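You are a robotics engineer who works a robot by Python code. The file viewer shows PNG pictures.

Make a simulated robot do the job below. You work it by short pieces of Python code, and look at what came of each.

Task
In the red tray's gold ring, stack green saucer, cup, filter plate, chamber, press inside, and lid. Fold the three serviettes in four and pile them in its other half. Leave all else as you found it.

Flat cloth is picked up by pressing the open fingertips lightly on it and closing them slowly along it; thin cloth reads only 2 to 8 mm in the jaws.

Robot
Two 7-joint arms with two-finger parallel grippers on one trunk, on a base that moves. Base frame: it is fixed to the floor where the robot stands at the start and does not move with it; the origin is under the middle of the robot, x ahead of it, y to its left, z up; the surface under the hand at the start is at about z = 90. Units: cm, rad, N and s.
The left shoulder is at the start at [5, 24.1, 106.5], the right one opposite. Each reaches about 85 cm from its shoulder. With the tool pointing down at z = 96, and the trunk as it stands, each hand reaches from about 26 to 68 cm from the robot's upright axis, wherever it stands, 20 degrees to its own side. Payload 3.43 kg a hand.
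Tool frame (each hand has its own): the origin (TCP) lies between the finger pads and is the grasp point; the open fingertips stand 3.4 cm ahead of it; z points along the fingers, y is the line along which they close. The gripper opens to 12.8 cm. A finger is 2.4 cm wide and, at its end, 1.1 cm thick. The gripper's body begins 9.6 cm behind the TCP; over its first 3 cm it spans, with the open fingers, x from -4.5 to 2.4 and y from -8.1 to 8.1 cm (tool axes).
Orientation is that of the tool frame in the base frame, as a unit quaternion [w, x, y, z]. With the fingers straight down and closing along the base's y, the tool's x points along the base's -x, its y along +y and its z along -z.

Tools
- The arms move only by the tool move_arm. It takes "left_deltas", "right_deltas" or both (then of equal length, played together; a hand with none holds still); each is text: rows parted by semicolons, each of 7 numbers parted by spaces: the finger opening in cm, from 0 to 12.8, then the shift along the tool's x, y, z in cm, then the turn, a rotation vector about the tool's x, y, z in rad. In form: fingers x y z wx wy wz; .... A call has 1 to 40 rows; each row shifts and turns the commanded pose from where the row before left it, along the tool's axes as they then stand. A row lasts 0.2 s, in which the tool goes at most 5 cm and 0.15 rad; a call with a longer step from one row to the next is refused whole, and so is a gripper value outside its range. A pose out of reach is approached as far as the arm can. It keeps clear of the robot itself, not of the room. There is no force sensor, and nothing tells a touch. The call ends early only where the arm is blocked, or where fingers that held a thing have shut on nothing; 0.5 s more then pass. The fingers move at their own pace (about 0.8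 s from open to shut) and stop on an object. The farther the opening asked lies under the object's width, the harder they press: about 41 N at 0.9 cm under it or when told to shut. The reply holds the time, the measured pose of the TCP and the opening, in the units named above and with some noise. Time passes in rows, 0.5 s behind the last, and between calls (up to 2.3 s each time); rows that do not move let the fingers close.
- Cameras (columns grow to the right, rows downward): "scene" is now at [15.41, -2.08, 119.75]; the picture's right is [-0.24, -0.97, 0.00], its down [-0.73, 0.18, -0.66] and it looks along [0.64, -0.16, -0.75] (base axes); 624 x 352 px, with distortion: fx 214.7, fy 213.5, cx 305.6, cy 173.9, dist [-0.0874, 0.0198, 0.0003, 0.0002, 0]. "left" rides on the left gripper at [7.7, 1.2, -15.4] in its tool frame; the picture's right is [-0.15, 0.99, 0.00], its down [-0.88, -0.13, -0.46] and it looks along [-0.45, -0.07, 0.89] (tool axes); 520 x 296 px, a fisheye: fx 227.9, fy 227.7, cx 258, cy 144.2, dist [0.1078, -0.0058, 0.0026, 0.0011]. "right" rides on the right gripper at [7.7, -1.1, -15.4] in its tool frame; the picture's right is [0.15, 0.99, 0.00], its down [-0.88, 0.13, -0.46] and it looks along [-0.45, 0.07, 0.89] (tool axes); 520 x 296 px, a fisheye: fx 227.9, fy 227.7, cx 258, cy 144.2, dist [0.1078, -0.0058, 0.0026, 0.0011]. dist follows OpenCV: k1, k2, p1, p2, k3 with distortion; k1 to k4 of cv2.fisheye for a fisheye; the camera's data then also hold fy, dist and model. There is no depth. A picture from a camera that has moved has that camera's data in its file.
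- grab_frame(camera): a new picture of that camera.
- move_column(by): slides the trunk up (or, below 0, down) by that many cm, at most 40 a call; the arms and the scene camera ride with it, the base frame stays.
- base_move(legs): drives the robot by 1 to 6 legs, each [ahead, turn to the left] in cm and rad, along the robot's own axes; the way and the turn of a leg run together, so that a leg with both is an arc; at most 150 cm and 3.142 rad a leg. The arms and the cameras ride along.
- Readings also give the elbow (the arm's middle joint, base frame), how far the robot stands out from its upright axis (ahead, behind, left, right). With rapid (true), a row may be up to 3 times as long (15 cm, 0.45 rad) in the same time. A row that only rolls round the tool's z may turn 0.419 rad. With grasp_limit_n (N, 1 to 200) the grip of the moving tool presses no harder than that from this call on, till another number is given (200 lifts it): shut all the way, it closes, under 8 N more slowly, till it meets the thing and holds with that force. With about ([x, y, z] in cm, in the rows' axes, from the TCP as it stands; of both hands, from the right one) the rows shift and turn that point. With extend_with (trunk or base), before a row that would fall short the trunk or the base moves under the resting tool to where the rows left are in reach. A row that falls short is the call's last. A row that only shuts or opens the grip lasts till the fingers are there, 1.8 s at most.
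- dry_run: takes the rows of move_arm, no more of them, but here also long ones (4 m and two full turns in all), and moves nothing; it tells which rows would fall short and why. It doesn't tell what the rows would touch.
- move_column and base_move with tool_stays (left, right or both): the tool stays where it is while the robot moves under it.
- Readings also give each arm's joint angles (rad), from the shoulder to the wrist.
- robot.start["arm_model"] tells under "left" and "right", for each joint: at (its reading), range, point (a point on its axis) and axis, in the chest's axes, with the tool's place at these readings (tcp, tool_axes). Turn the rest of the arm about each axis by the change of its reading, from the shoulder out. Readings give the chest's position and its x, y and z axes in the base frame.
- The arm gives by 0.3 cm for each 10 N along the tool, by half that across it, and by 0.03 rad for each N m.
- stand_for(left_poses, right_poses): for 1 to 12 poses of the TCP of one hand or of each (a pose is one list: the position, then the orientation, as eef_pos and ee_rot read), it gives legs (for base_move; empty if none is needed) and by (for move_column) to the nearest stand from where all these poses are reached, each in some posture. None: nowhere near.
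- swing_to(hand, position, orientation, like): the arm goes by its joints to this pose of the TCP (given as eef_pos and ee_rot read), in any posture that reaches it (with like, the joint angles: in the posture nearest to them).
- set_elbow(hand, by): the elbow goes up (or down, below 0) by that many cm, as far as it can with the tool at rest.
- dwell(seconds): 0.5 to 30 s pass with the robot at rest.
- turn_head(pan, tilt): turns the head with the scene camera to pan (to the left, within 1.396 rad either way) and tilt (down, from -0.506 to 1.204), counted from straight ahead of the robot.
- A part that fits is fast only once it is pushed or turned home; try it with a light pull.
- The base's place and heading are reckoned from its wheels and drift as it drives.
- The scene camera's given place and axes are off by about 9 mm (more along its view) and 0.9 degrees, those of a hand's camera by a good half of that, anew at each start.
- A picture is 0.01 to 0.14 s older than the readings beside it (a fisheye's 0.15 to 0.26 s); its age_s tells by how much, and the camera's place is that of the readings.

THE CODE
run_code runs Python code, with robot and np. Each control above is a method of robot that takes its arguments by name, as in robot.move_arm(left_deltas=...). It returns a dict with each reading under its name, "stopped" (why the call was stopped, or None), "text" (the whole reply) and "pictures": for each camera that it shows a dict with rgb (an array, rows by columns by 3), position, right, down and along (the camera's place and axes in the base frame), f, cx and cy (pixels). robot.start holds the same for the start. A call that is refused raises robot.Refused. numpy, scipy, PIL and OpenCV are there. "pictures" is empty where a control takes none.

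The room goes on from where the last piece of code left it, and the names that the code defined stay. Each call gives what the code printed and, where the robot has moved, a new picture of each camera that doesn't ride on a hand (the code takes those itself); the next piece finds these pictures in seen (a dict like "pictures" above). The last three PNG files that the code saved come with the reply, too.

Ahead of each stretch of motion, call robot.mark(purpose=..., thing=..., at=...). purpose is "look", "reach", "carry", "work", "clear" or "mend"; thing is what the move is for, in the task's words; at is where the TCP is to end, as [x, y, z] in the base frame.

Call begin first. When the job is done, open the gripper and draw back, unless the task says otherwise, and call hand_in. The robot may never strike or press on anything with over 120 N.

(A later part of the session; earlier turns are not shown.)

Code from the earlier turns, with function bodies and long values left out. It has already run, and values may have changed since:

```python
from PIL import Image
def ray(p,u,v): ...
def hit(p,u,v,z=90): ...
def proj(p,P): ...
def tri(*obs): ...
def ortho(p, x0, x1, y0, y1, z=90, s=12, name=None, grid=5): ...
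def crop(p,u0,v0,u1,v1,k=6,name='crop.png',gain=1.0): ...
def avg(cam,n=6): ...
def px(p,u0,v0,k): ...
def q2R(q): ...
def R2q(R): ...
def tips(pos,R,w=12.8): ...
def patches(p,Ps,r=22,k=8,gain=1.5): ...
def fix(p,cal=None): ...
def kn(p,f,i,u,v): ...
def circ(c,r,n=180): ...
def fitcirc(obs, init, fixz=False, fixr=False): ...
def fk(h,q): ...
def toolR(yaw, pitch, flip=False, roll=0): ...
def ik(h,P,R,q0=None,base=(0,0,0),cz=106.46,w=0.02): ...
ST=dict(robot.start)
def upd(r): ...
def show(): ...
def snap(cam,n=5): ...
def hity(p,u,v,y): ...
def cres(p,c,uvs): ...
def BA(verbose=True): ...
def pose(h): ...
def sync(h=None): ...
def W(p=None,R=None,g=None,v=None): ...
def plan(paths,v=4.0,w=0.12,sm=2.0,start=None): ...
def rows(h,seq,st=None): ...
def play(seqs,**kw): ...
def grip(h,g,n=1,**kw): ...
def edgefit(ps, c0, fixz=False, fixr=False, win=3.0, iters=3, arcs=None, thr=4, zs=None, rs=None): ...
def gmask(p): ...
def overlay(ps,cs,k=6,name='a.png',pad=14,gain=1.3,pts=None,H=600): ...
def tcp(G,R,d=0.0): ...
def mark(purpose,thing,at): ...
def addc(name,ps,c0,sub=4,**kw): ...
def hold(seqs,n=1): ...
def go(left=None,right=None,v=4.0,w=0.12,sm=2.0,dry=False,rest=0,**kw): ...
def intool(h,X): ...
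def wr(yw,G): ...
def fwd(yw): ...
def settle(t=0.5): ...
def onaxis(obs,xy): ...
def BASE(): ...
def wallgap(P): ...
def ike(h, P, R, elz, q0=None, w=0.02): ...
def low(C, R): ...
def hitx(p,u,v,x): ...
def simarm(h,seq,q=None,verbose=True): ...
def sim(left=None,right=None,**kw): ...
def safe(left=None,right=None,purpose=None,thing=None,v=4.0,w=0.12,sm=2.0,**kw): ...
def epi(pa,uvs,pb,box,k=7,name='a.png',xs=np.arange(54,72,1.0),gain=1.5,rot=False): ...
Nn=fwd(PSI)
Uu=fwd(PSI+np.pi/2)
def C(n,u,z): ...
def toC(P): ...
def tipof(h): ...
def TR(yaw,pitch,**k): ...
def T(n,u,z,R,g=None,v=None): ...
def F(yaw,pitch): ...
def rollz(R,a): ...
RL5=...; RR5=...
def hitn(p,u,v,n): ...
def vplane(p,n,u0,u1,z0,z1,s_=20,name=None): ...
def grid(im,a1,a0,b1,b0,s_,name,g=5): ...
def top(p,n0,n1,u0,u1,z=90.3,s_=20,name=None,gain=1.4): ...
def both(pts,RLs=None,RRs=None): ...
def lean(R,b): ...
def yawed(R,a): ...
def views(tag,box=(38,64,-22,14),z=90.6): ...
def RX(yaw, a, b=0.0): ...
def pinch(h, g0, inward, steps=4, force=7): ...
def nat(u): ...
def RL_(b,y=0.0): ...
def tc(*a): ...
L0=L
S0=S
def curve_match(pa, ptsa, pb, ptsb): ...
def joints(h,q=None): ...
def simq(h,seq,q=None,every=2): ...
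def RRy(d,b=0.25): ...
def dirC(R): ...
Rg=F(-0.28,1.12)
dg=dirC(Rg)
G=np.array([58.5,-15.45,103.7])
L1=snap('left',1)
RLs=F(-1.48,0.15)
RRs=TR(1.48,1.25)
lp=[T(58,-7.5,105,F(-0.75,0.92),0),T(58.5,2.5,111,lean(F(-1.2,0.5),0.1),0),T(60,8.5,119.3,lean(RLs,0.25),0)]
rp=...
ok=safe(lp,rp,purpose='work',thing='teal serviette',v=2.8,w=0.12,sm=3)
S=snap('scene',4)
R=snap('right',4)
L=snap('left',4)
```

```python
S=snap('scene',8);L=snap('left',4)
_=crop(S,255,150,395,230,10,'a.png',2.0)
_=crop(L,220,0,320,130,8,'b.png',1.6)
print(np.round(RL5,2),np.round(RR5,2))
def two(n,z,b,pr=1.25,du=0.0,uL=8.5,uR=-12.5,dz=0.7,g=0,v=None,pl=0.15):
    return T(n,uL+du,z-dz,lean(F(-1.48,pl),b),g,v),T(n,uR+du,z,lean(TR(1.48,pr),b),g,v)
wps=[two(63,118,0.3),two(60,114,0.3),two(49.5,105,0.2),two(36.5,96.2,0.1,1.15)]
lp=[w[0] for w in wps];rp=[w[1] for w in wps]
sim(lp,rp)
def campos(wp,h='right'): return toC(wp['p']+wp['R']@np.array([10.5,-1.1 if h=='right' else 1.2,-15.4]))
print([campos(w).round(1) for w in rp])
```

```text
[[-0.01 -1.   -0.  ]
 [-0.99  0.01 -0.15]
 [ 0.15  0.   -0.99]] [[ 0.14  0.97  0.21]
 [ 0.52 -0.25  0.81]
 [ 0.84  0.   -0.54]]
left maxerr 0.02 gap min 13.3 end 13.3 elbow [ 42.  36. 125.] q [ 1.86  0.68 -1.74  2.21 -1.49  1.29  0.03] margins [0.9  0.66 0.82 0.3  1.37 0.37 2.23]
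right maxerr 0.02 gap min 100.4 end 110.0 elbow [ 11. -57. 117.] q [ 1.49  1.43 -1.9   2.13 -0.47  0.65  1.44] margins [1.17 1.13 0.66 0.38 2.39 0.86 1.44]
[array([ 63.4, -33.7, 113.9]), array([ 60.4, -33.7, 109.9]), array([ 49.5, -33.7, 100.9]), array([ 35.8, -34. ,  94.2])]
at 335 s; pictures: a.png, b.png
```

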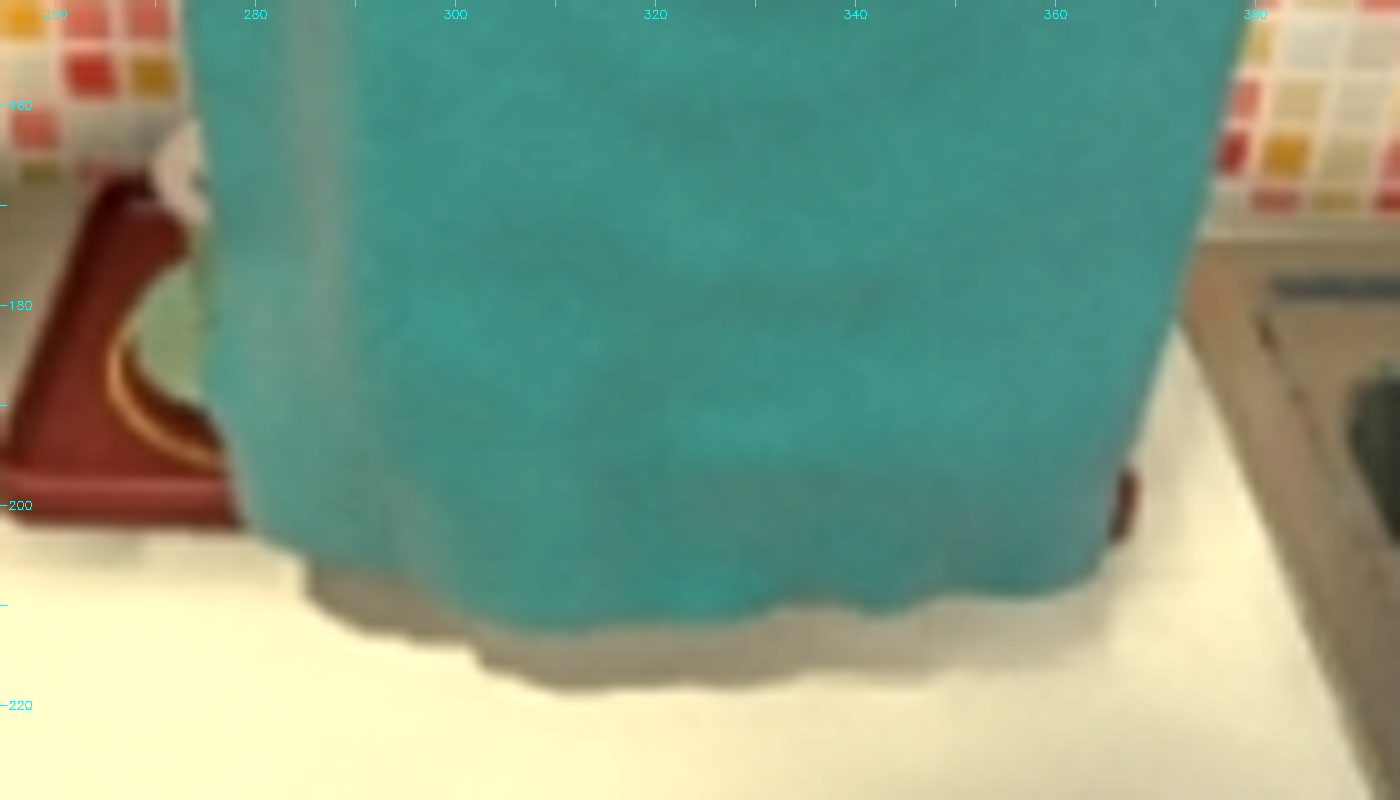

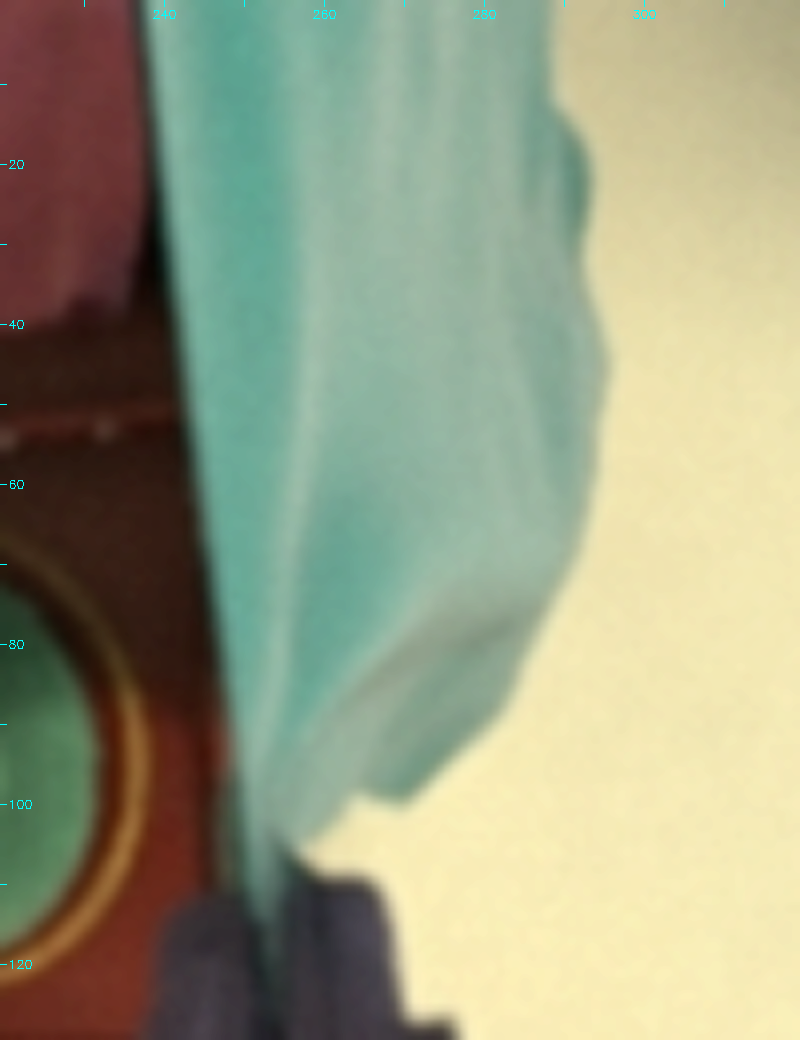

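```python
wps=[two(62.5,117.5,0.3,dz=1.0),two(60,114,0.3,dz=1.0),two(49.5,105,0.2,dz=1.0),two(36.5,96.3,0.1,1.15,dz=1.0)]
lp=[w[0] for w in wps];rp=[w[1] for w in wps]
ok=safe(lp,rp,purpose='work',thing='teal serviette',v=3.0,w=0.12,sm=2,rest=1)
upd(robot.turn_head(pan=0.0,tilt=0.85))
S,L,R=views('t1',box=(30,66,-22,18))
```

```text
left maxerr 0.01 gap min 13.3 end 13.3 elbow [ 42.  36. 125.] q [ 1.86  0.68 -1.75  2.21 -1.49  1.29  0.03] margins [0.9  0.66 0.82 0.3  1.37 0.37 2.24]
right maxerr 0.02 gap min 100.4 end 110.0 elbow [ 11. -57. 117.] q [ 1.5   1.43 -1.9   2.13 -0.47  0.65  1.44] margins [1.17 1.13 0.66 0.38 2.39 0.86 1.43]
15 rows: every row is in reach
left n 16 at [44.1   2.43 98.76] err [-0.02 -0.05  0.12] rot err 0.007 w 0.19 elbow [41.9, 36.2, 125.6]
right n 16 at [ 40.84 -21.78  97.5 ] err [ 0.04  0.11 -0.15] rot err 0.004 w 0.19 elbow [10.9, -57.2, 117.3]
at 340 s; pictures: scene, a.png, b.png, c.png
```

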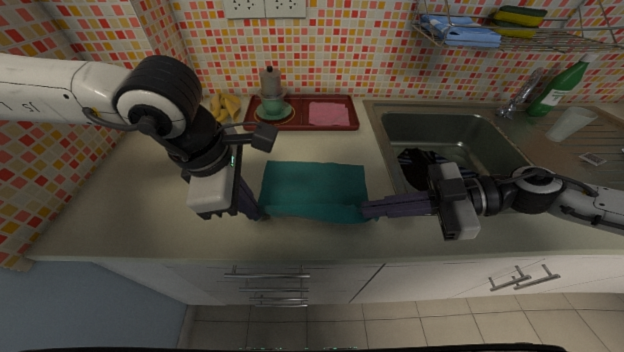

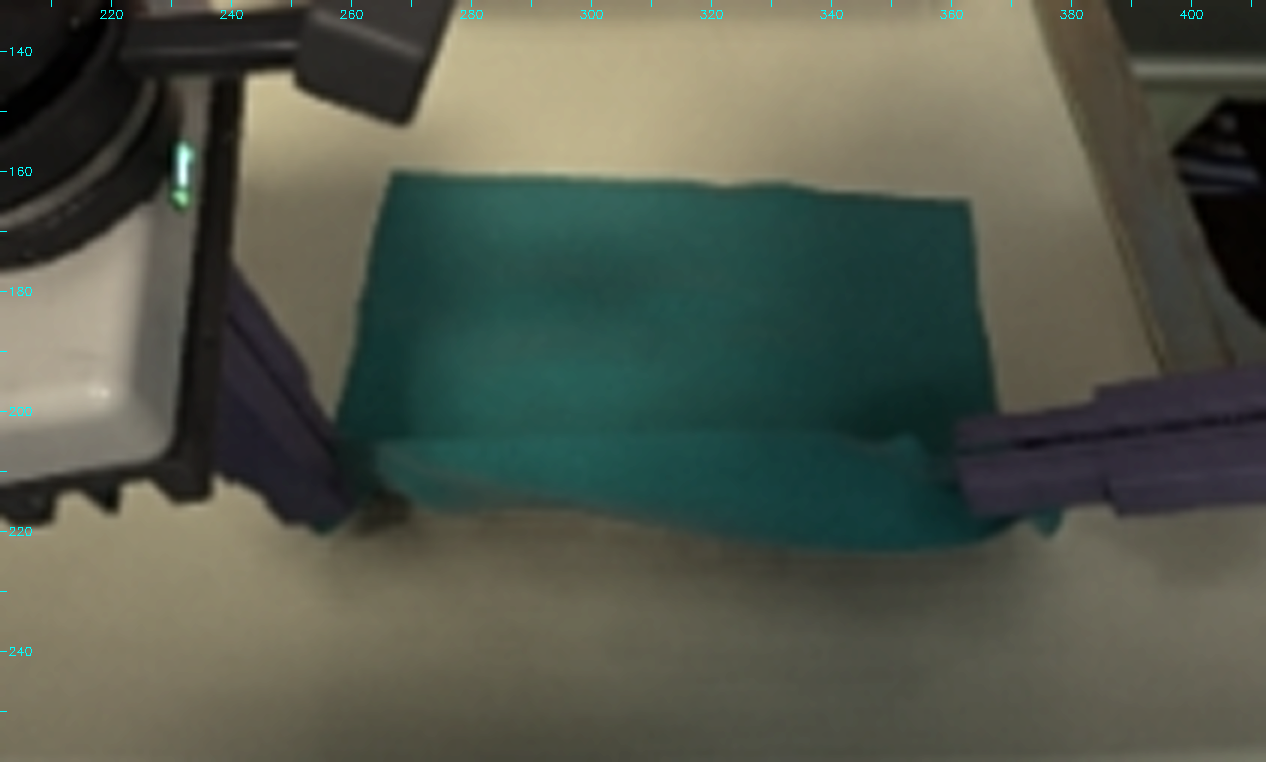

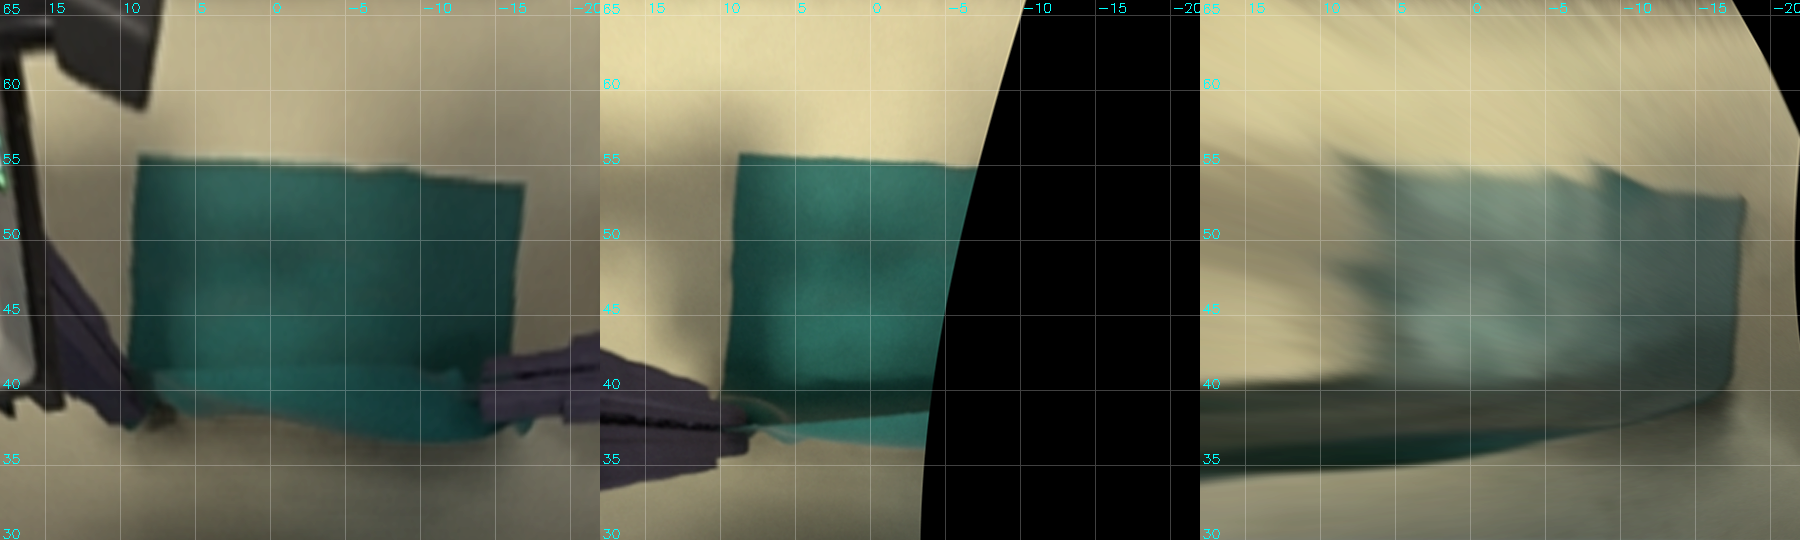

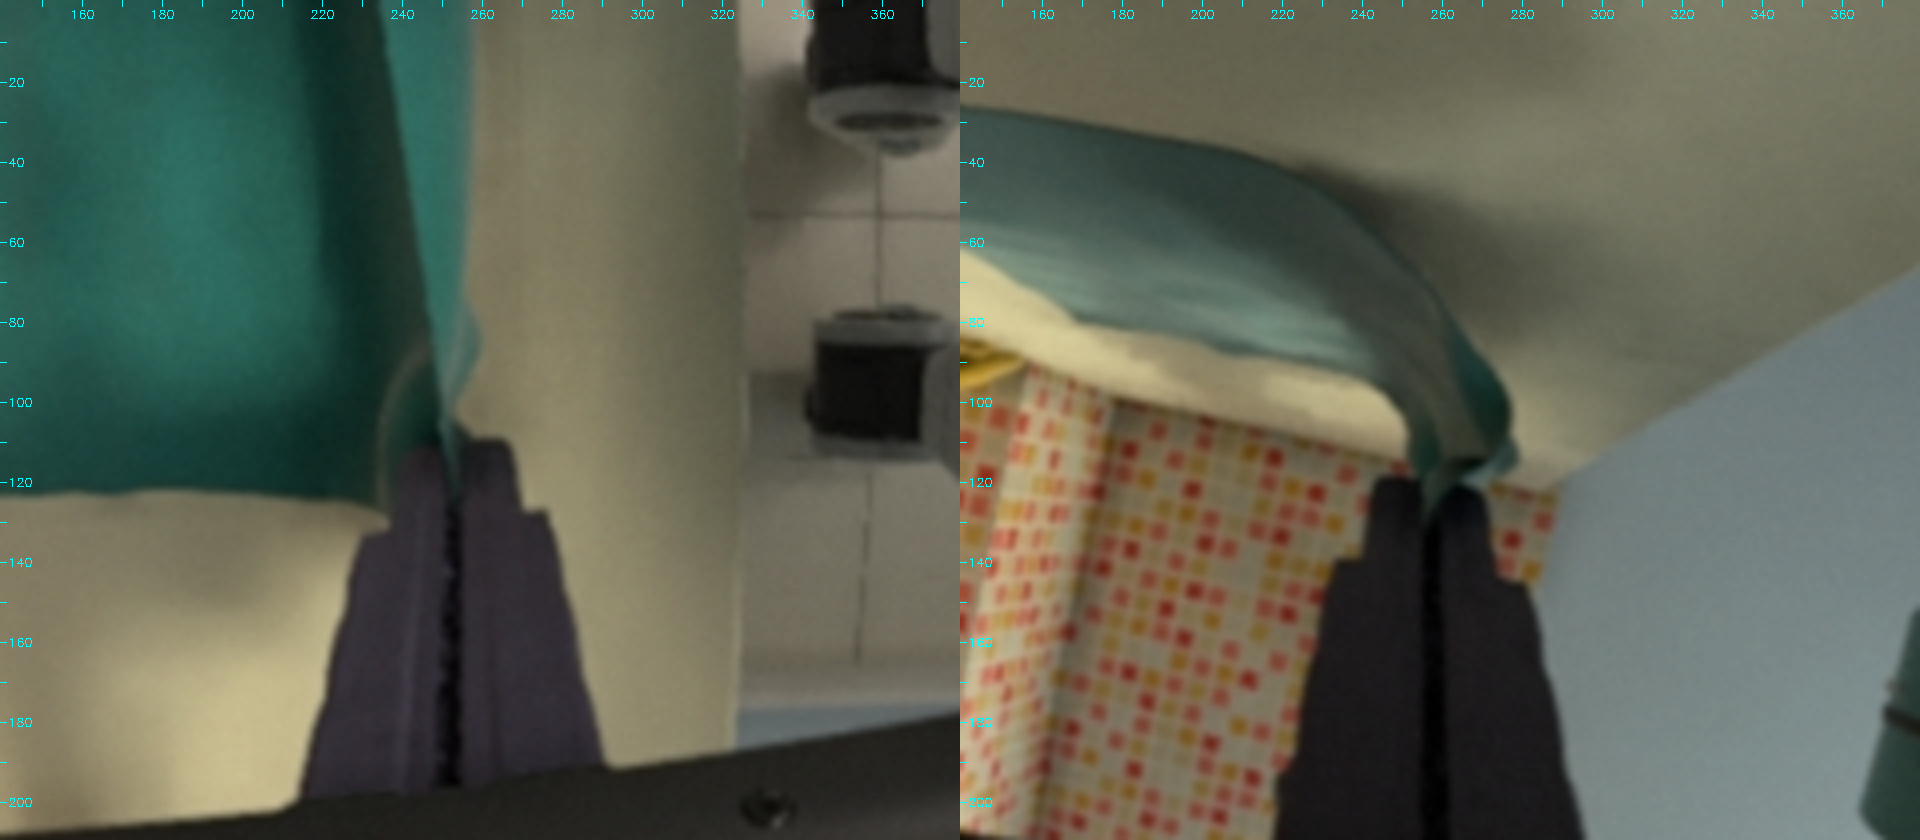

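```python
print(toC(tipof('left')).round(1),toC(tipof('right')).round(1),ST['left_width'],ST['right_width'])
def two2(nL,nR,z,b,du,pr=1.12,dz=0.8,g=0,v=None,pl=0.15):
    return T(nL,8.5+du,z-dz,lean(F(-1.54,pl),b),g,v),T(nR,-12.5+du,z,lean(TR(1.48,pr),b),g,v)
wps=[two2(42.5,41.7,99.7,0.0,-0.6),two2(50,48.6,97.8,-0.12,-1.2),two2(53.7,51.9,92.6,-0.2,-1.5,1.1,0.7,v=2.0)]
lp=[w[0] for w in wps];rp=[w[1] for w in wps]
print([campos(w).round(1) for w in rp])
ok=safe(lp,rp,purpose='work',thing='teal serviette',v=2.6,w=0.12,sm=2,rest=2)
S,L,R=views('t2',box=(36,62,-22,14))
```

```text
[36.5  8.4 95.4] [ 36.6 -12.4  96.2] 0.19 0.19
[array([ 40.8, -34.6,  98.4]), array([ 47.6, -35.2,  96.7]), array([ 50.9, -35.5,  92. ])]
left maxerr 0.03 gap min 13.5 end 25.7 elbow [ 46.  23. 120.] q [ 1.64  0.25 -1.74  1.   -1.19  1.53 -0.8 ] margins [1.1  0.65 0.81 0.33 1.39 0.48 2.2 ]
right maxerr 0.01 gap min 102.6 end 102.6 elbow [ 26. -52. 116.] q [ 1.46  0.9  -1.84  1.3  -0.33  1.07  1.62] margins [1.38 1.14 0.69 0.4  2.37 0.94 1.31]
12 rows: every row is in reach
left n 14 at [61.93 -1.5  95.25] err [-0.06 -0.06  0.05] rot err 0.007 w 0.19 elbow [46.3, 23.1, 120.3]
right n 14 at [ 56.37 -25.38  94.01] err [ 0.05  0.04 -0.16] rot err 0.003 w 0.19 elbow [26.3, -51.7, 115.6]
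at 343 s; pictures: scene, a.png, b.png, c.png
```

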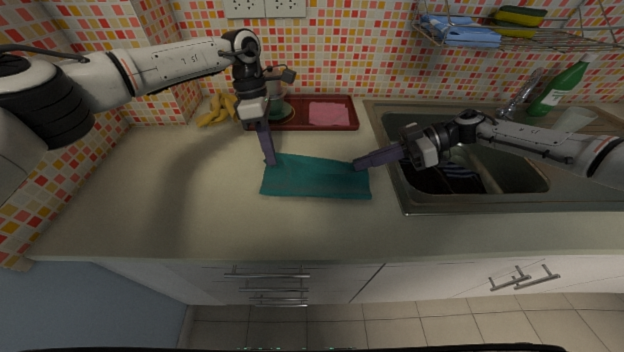

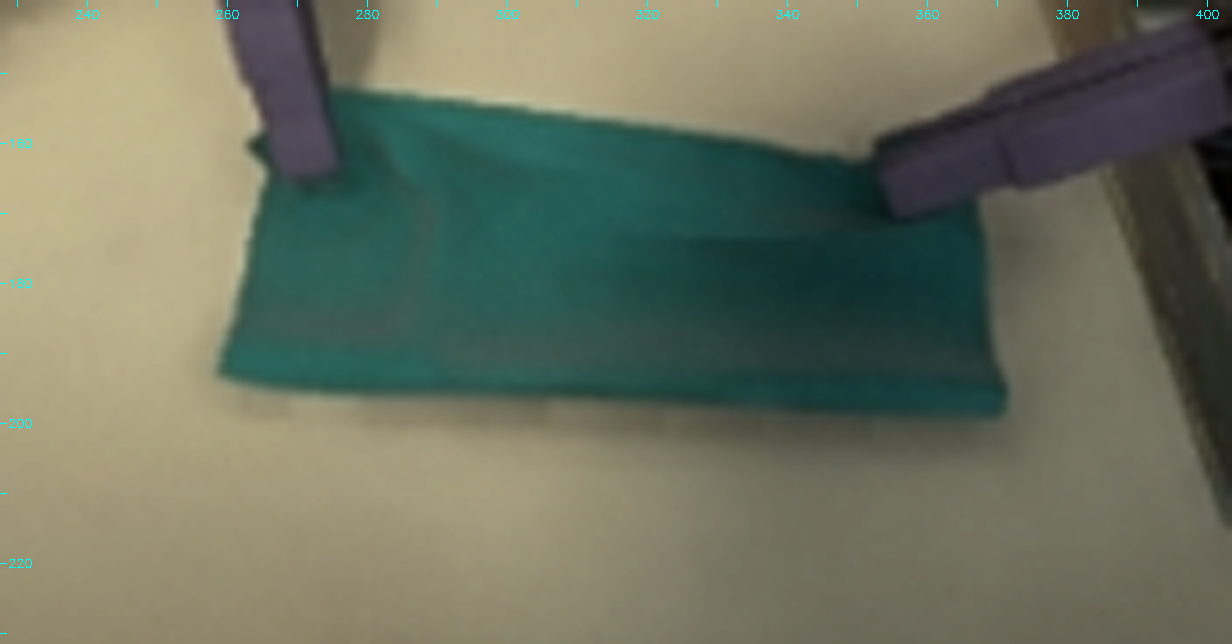

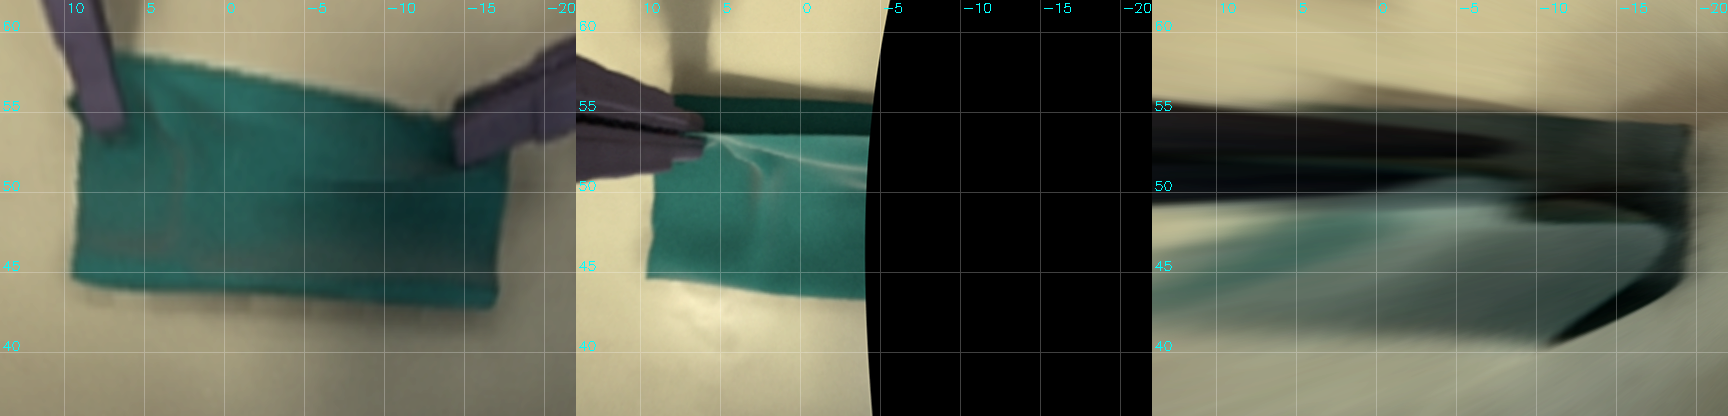

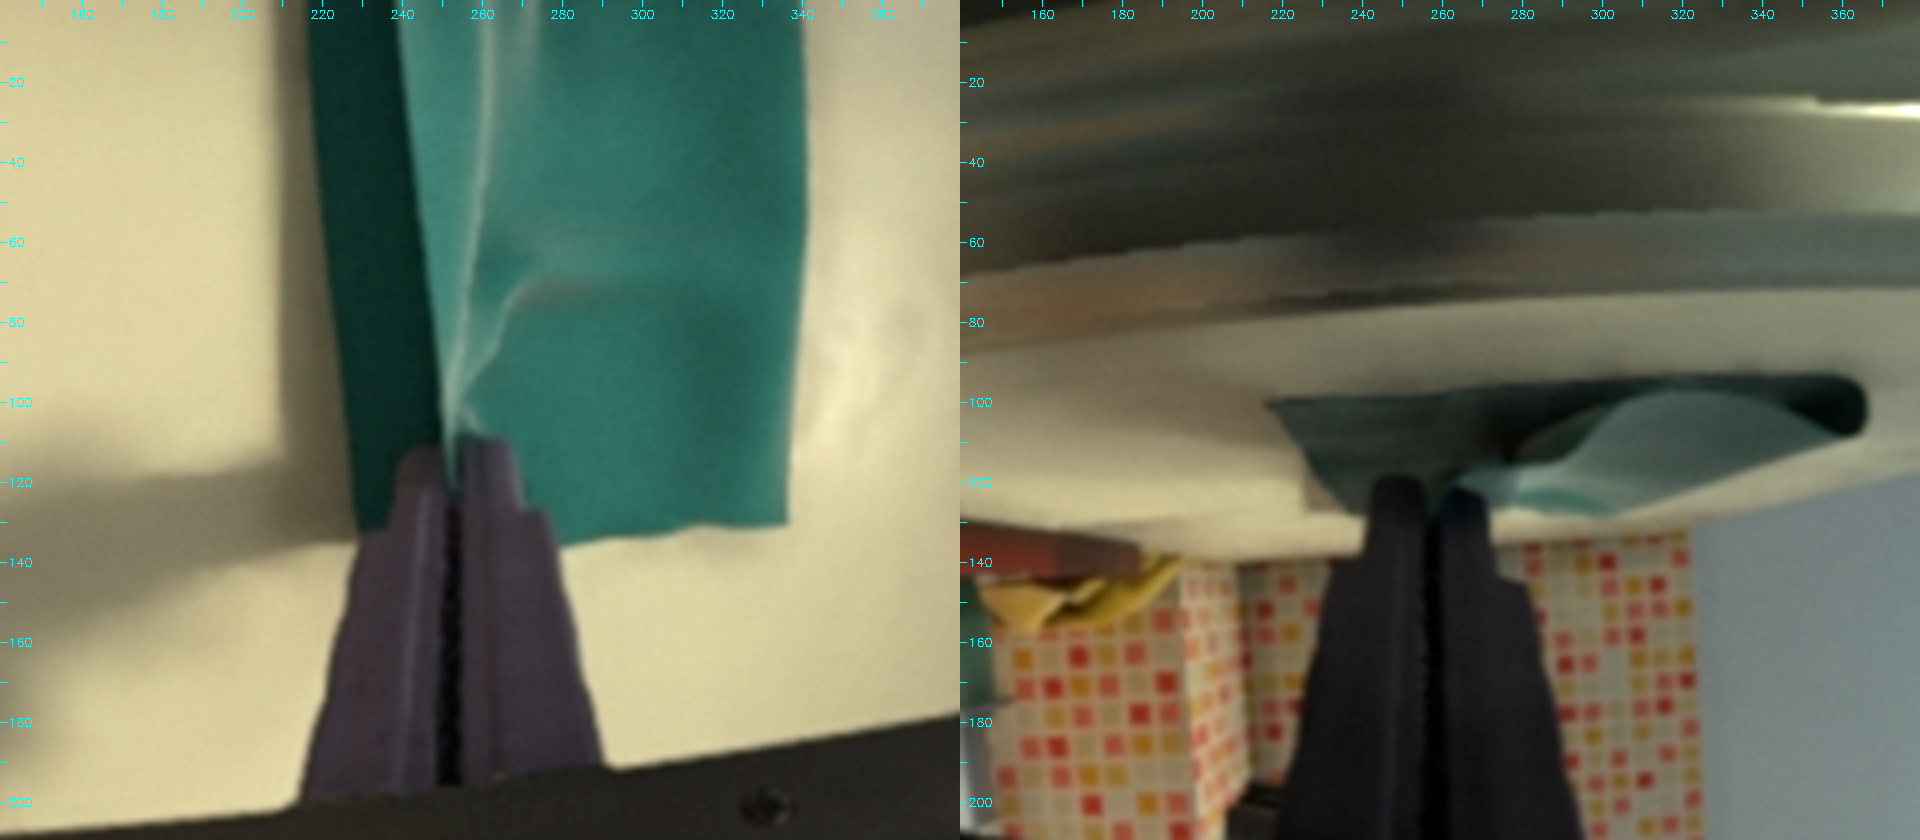

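```python
a_,b_=two2(53.2,50.8,92.5,-0.2,-1.5,1.1,0.7,v=1.0)
ok=safe([a_],[b_],purpose='work',thing='teal serviette',v=1.0,sm=1.5)
def RXf(yaw,a,b=0.0): return rollz(RX(yaw,a,b),np.pi)
lp=[T(54.4,7.3,94.5,lean(F(-1.54,0.15),-0.15),2.2,1.6),T(56,10,101,F(-1.6,0.1),2.6),T(61,22,105,TR(1.0,0.25),3.5)]
rp=[T(51.8,-17.2,94.6,lean(TR(1.48,1.08),-0.2),2.2,1.8),T(52,-16,101,TR(1.9,0.6),2.8),T(50.5,-3,101,RXf(-0.07,0.1),3.6)]
if ok and sim(lp,rp,w=0.135):
    mark('clear','teal serviette',rp[-1]['p'])
    grip(['left','right'],2.2,n=2)
    ok=safe(lp,rp,v=3.2,w=0.135,rest=2)
S,L,R=views('t3',box=(38,62,-22,14))
```

```text
left maxerr 0.00 gap min 25.2 end 25.2 elbow [ 46.  24. 120.] q [ 1.64  0.26 -1.73  1.04 -1.19  1.52 -0.78] margins [1.32 0.65 0.83 0.97 1.67 0.48 2.21]
right maxerr 0.01 gap min 102.8 end 103.3 elbow [ 25. -52. 116.] q [ 1.47  0.93 -1.86  1.36 -0.33  1.04  1.62] margins [1.5  1.31 0.71 1.16 2.53 0.95 1.38]
3 rows: every row is in reach
left n 3 at [61.48 -1.44 95.15] err [-0.01 -0.07  0.05] rot err 0.004 w 0.19 elbow [46.3, 23.6, 120.3]
right n 3 at [ 55.28 -25.19  93.93] err [ 0.05  0.09 -0.14] rot err 0.003 w 0.19 elbow [25.4, -52.3, 115.7]
left maxerr 0.02 gap min 21.9 end 21.9 elbow [ 44.  27. 128.] q [ 1.93  0.37 -1.81  1.07 -1.48  1.66 -1.49] margins [1.04 0.67 0.75 1.   1.38 0.34 1.51]
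right maxerr 0.02 gap min 85.8 end 85.8 elbow [ 36. -36. 130.] q [ 1.98  0.26 -1.88  1.37 -1.1   1.38  1.09] margins [0.99 0.66 0.64 1.15 1.76 0.57 1.33]
left n 2 at [61.51 -1.39 95.22] err [ 0.02 -0.02  0.12] rot err 0.007 w 2.17 elbow [46.3, 23.7, 120.3]
right n 2 at [ 55.28 -25.33  93.92] err [ 0.05 -0.05 -0.15] rot err 0.005 w 2.17 elbow [25.4, -52.3, 115.7]
left maxerr 0.02 gap min 21.9 end 21.9 elbow [ 44.  27. 128.] q [ 1.93  0.37 -1.81  1.07 -1.48  1.66 -1.49] margins [1.04 0.67 0.75 1.   1.38 0.34 1.51]
right maxerr 0.02 gap min 85.8 end 85.8 elbow [ 36. -36. 130.] q [ 1.98  0.26 -1.88  1.37 -1.1   1.38  1.09] margins [0.99 0.66 0.64 1.15 1.76 0.57 1.33]
19 rows: every row is in reach
left n 21 at [ 69.95  11.46 108.29] err [-0.02  0.07 -0.  ] rot err 0.013 w 3.5 elbow [44.2, 27.3, 128.6]
right n 21 at [ 56.86 -11.69 104.23] err [ 0.16 -0.02 -0.15] rot err 0.005 w 3.57 elbow [36.1, -36.0, 129.8]
at 349 s; pictures: scene, a.png, b.png, c.png
```

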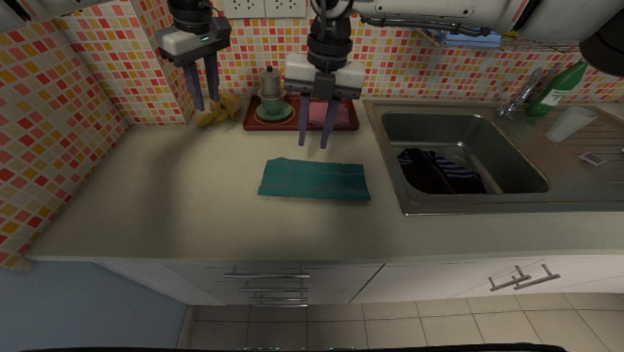

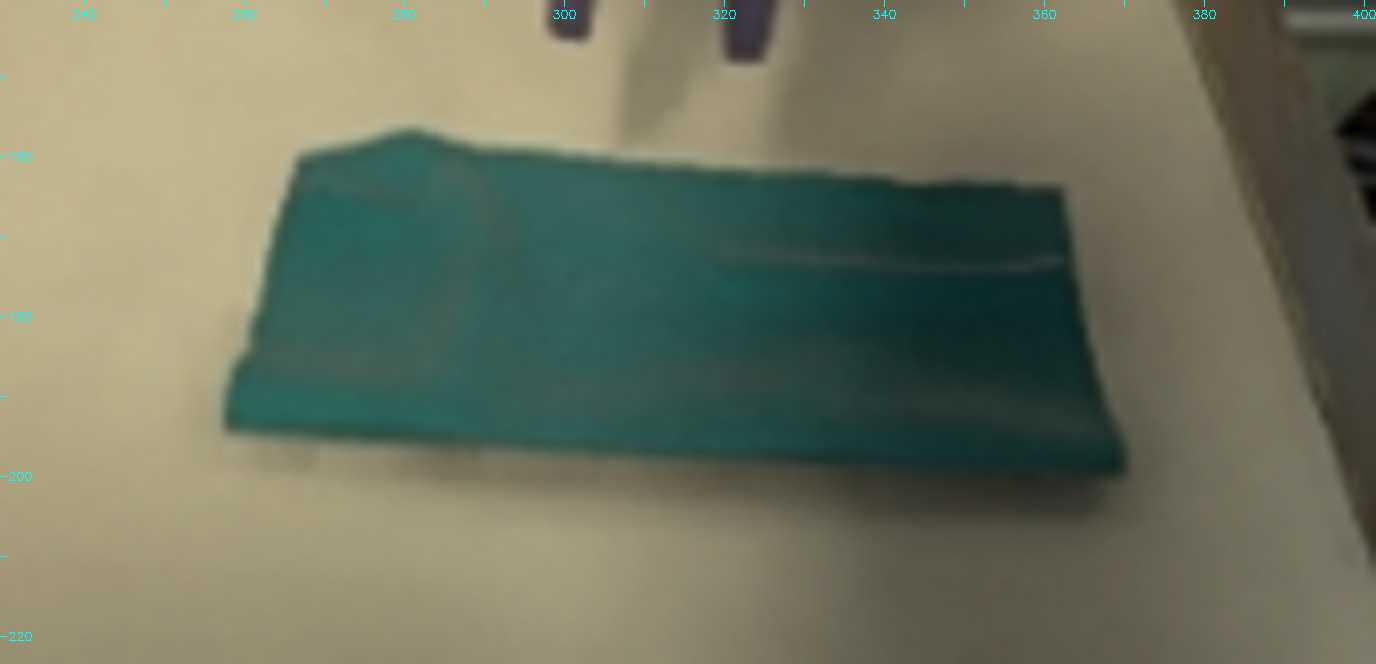

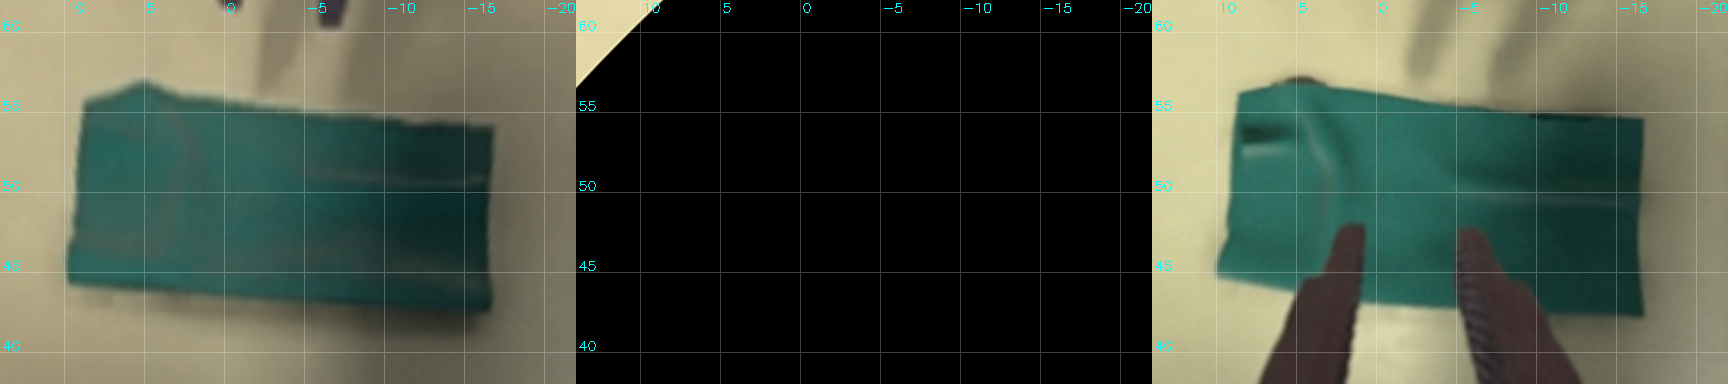

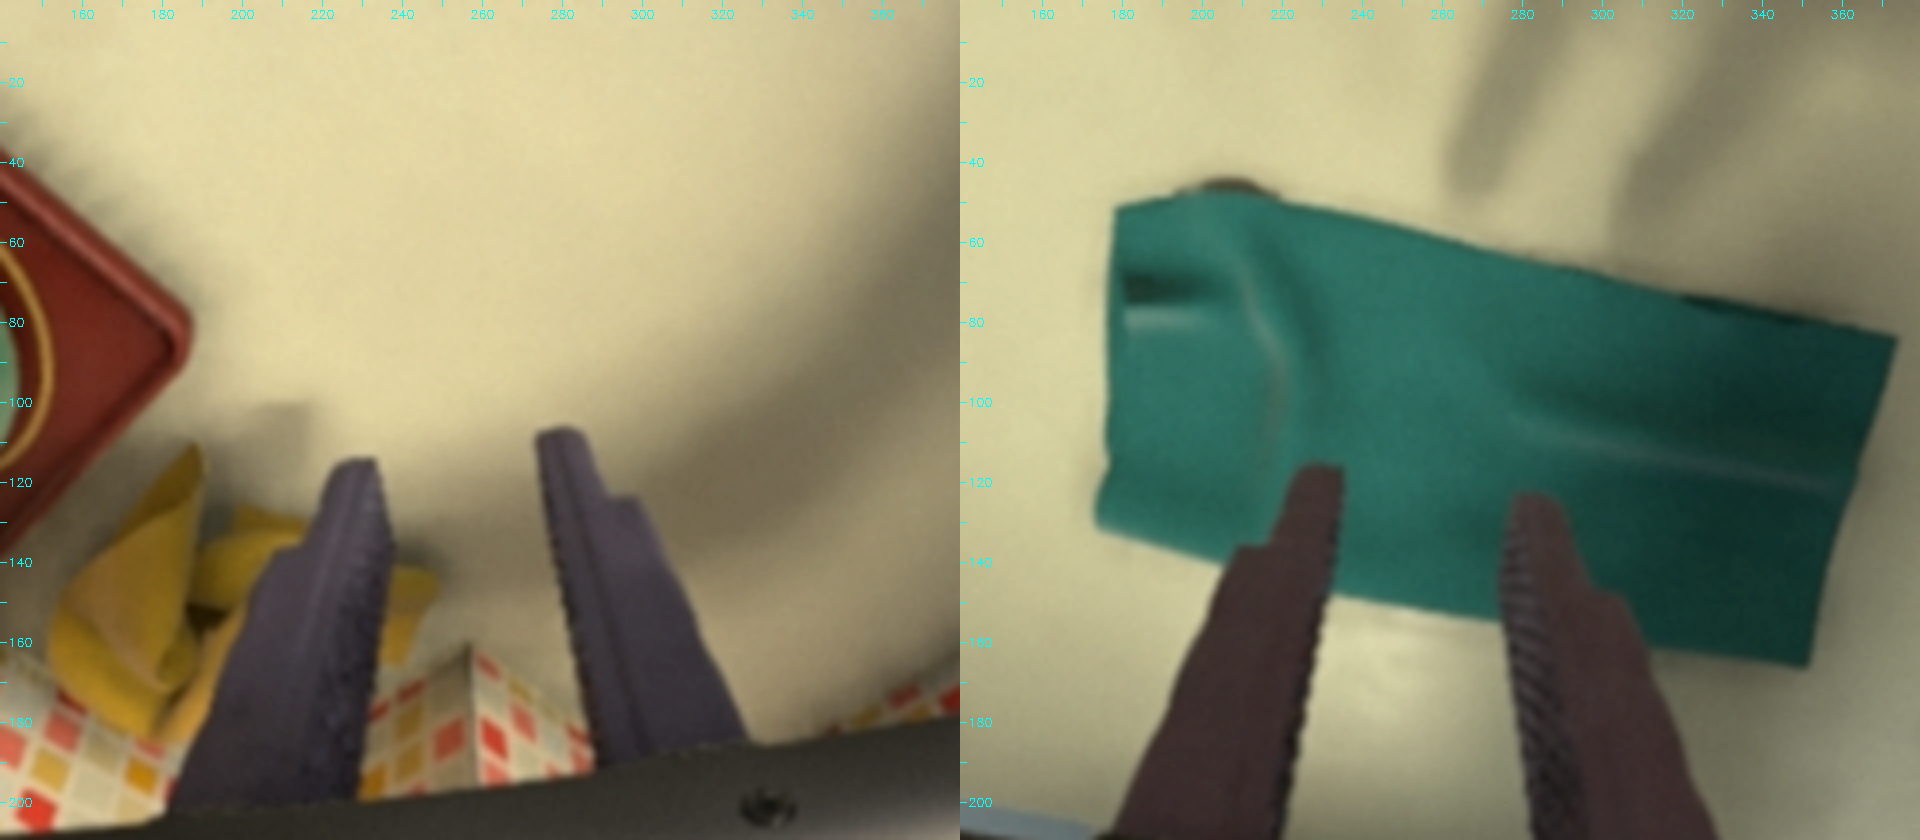

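```python
ay=-0.077;dLw=np.sin(-ay)*Nn+np.cos(ay)*Uu
for uv in [(176.5,100),(176.5,85),(177,65)]: print(toC(hit(R,*uv,90.3)).round(2))
Rk=RXf(ay,0.0)
ok=safe(right=[T(50.3,6.5,97,Rk,2.5),T(50.3,8.6,93.0,Rk,2.5),T(50.3,8.6,90.08,Rk,2.5,1.5)],purpose='reach',thing='teal serviette',v=3.2,rest=1)
R1=snap('right',2)
_=crop(R1,170,20,370,200,5,'a.png',1.6)
```

```text
[49.51  9.3  90.3 ]
[51.65  9.18 90.3 ]
[54.39  8.99 90.3 ]
right maxerr 0.01 gap min 71.8 end 71.8 elbow [ 39. -22. 123.] q [ 1.76 -0.19 -1.97  0.96 -1.16  1.33  1.15] margins [1.   0.21 0.6  0.93 1.7  0.6  1.85]
9 rows: right hand would fall short: row 5, 6 (row 5: the arm would meet the other arm; short by 0.6 cm and 0.0 rad; another posture of the arm reaches the last pose; with extend_with the robot looks for a place from which the rows are in reach)
NOT MOVED: dry run
at 349 s; pictures: scene, a.png
```

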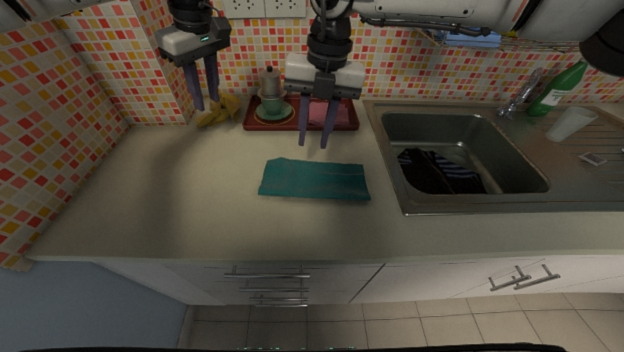

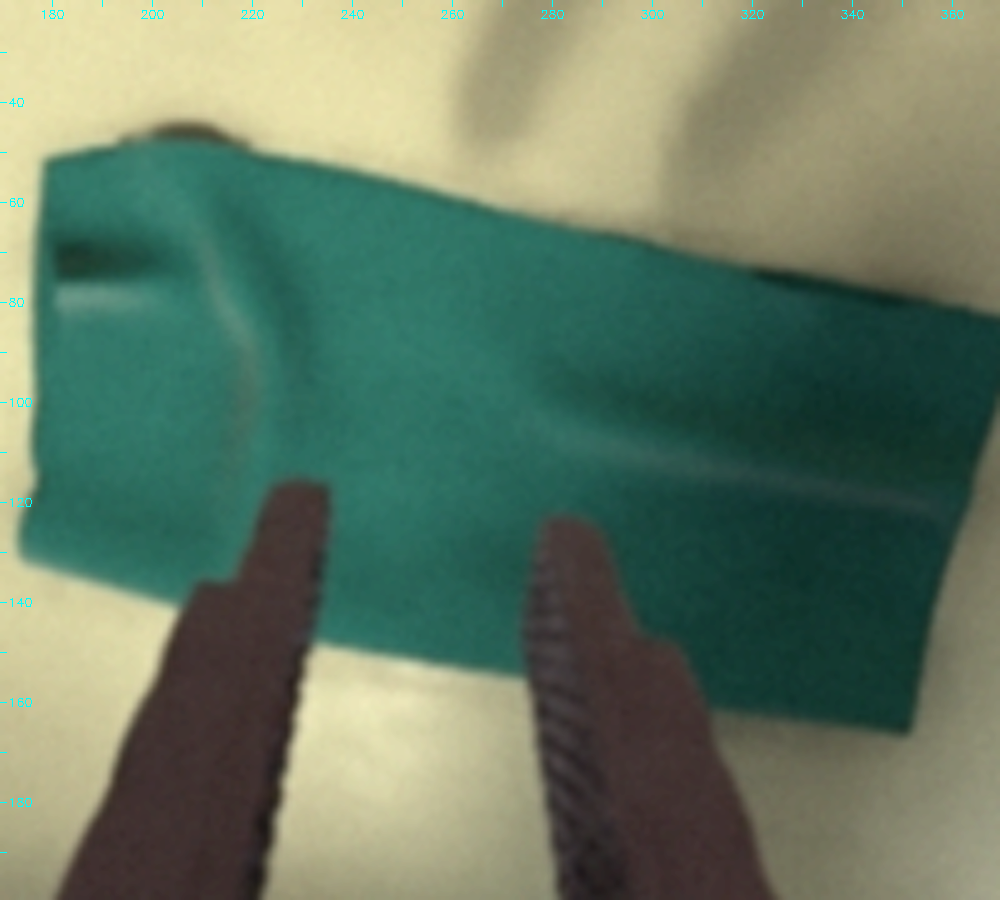

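```python
Ly1=snap('left',12)
Image.fromarray(np.hstack([crop(Ly1,140,100,260,200,9,None,1.7),crop(L0,180,85,290,185,9,None,1.7)])).save('a.png')
for nm,obs in [('tip',[(Ly1,188,111),(L0,193,98),(S0,236,122)]),('corner',[(Ly1,240,165),(L0,277,119),(S0,194.5,118)])]:
    r=tri(*obs);print(nm,toC(r[0]).round(1),r[1])
Image.fromarray(np.hstack([top(p,66,92,16,40,90.6,30,gain=1.7) for p in (Ly1,L0)])).save('b.png')
```

```text
tip [73.9 21.  90.1] [0.18, 0.15, 0.15]
corner [76.7 36.2 90.1] [0.06, 0.15, 0.1]
at 349 s; pictures: b.png
```

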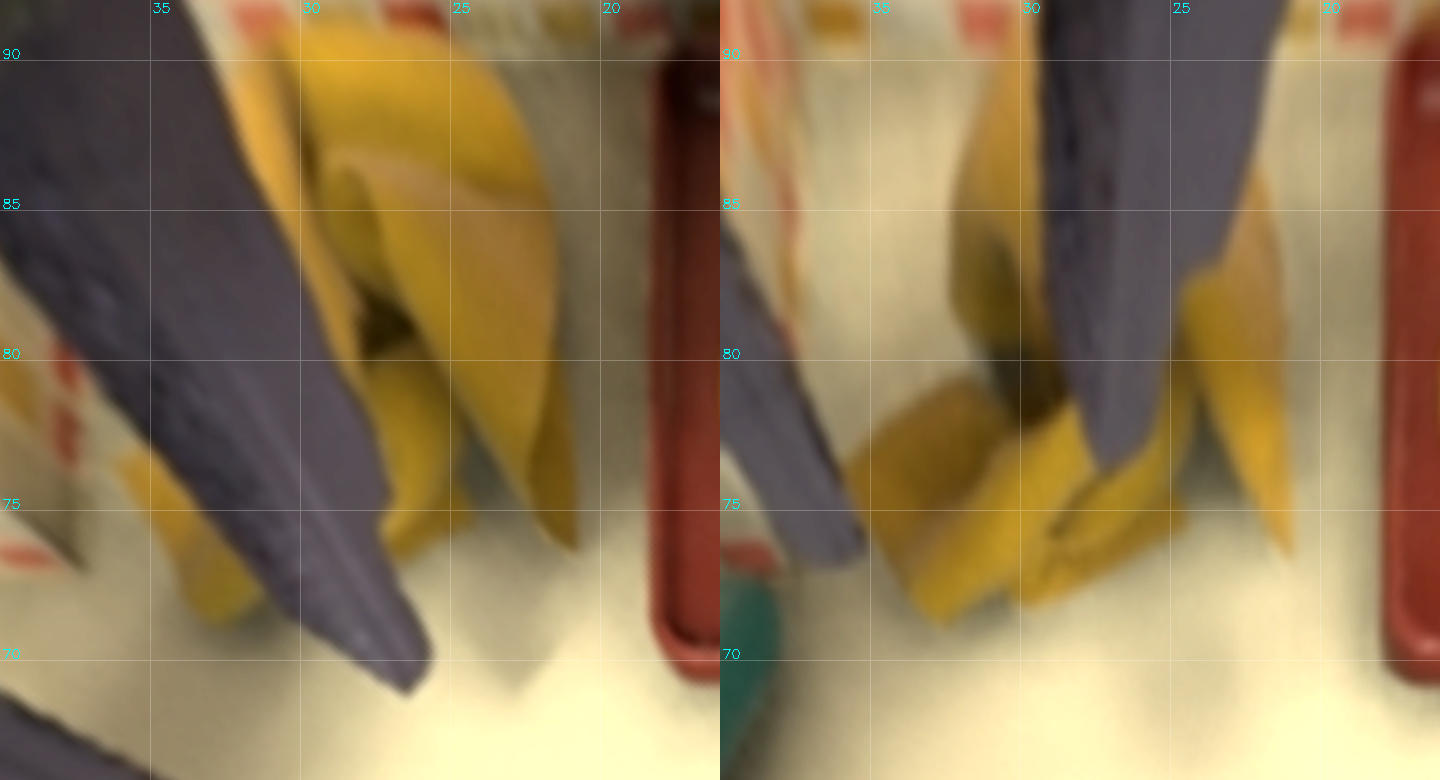

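```python
S=snap('scene',10)
Image.fromarray(np.hstack([crop(Ly1,145,100,215,175,12,None,1.7),crop(S0,205,80,255,130,18,None,1.9)])).save('a.png')
print(toC(Ly1['position']).round(1))
print('upper');curve_match(Ly1,[(186,116),(184,122),(180,128),(172,134),(164,140),(157,146)],S0,[(236,122),(233,118),(232.3,114.5),(234.5,110),(238,106),(240,102)])
print('upper L0');curve_match(Ly1,[(186,116),(184,122),(180,128),(172,134),(164,140),(157,146)],L0,[(193,98),(193.3,110),(194,125),(195.5,138),(199,146)])
print('fold');curve_match(Ly1,[(190,118),(189,130),(187,145),(184,160)],L0,[(193,98),(200,106),(206,116),(212,131)])
```

```text
[ 53.5  12.4 122.1]
upper
(186, 116) [71.1 19.8 96.1] 0.01 [234. 111.]
(184, 122) [79.1 23.1 86.3] 0.01 [236. 122.]
(180, 128) [75.3 21.2 93.5] 0.0 [234. 110.]
(172, 134) [77.8 21.2 93. ] 0.0 [236. 108.]
(164, 140) [80.4 21.2 92.3] 0.01 [238. 105.]
(157, 146) [82.6 21.1 92.3] 0.01 [240. 102.]
upper L0
(186, 116) [74.2 21.  91.4] 0.01 [193. 105.]
(184, 122) [74.6 21.2 92.6] 0.01 [193. 112.]
(180, 128) [75.6 21.3 93.1] 0.02 [194. 119.]
(172, 134) [78.1 21.3 92.5] 0.0 [194. 126.]
(164, 140) [81.1 21.4 91.5] 0.02 [195. 133.]
(157, 146) [84.2 21.6 90.6] 0.01 [196. 140.]
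fold
(190, 118) [74.4 21.9 90.9] 0.0 [199. 105.]
(189, 130) [76.  23.1 91.6] 0.01 [205. 115.]
(187, 145) [77.5 24.3 93.3] 0.01 [211. 129.]
(184, 160) [78.1 24.8 94.6] 1.09 [212. 131.]
at 349 s; pictures: a.png
```

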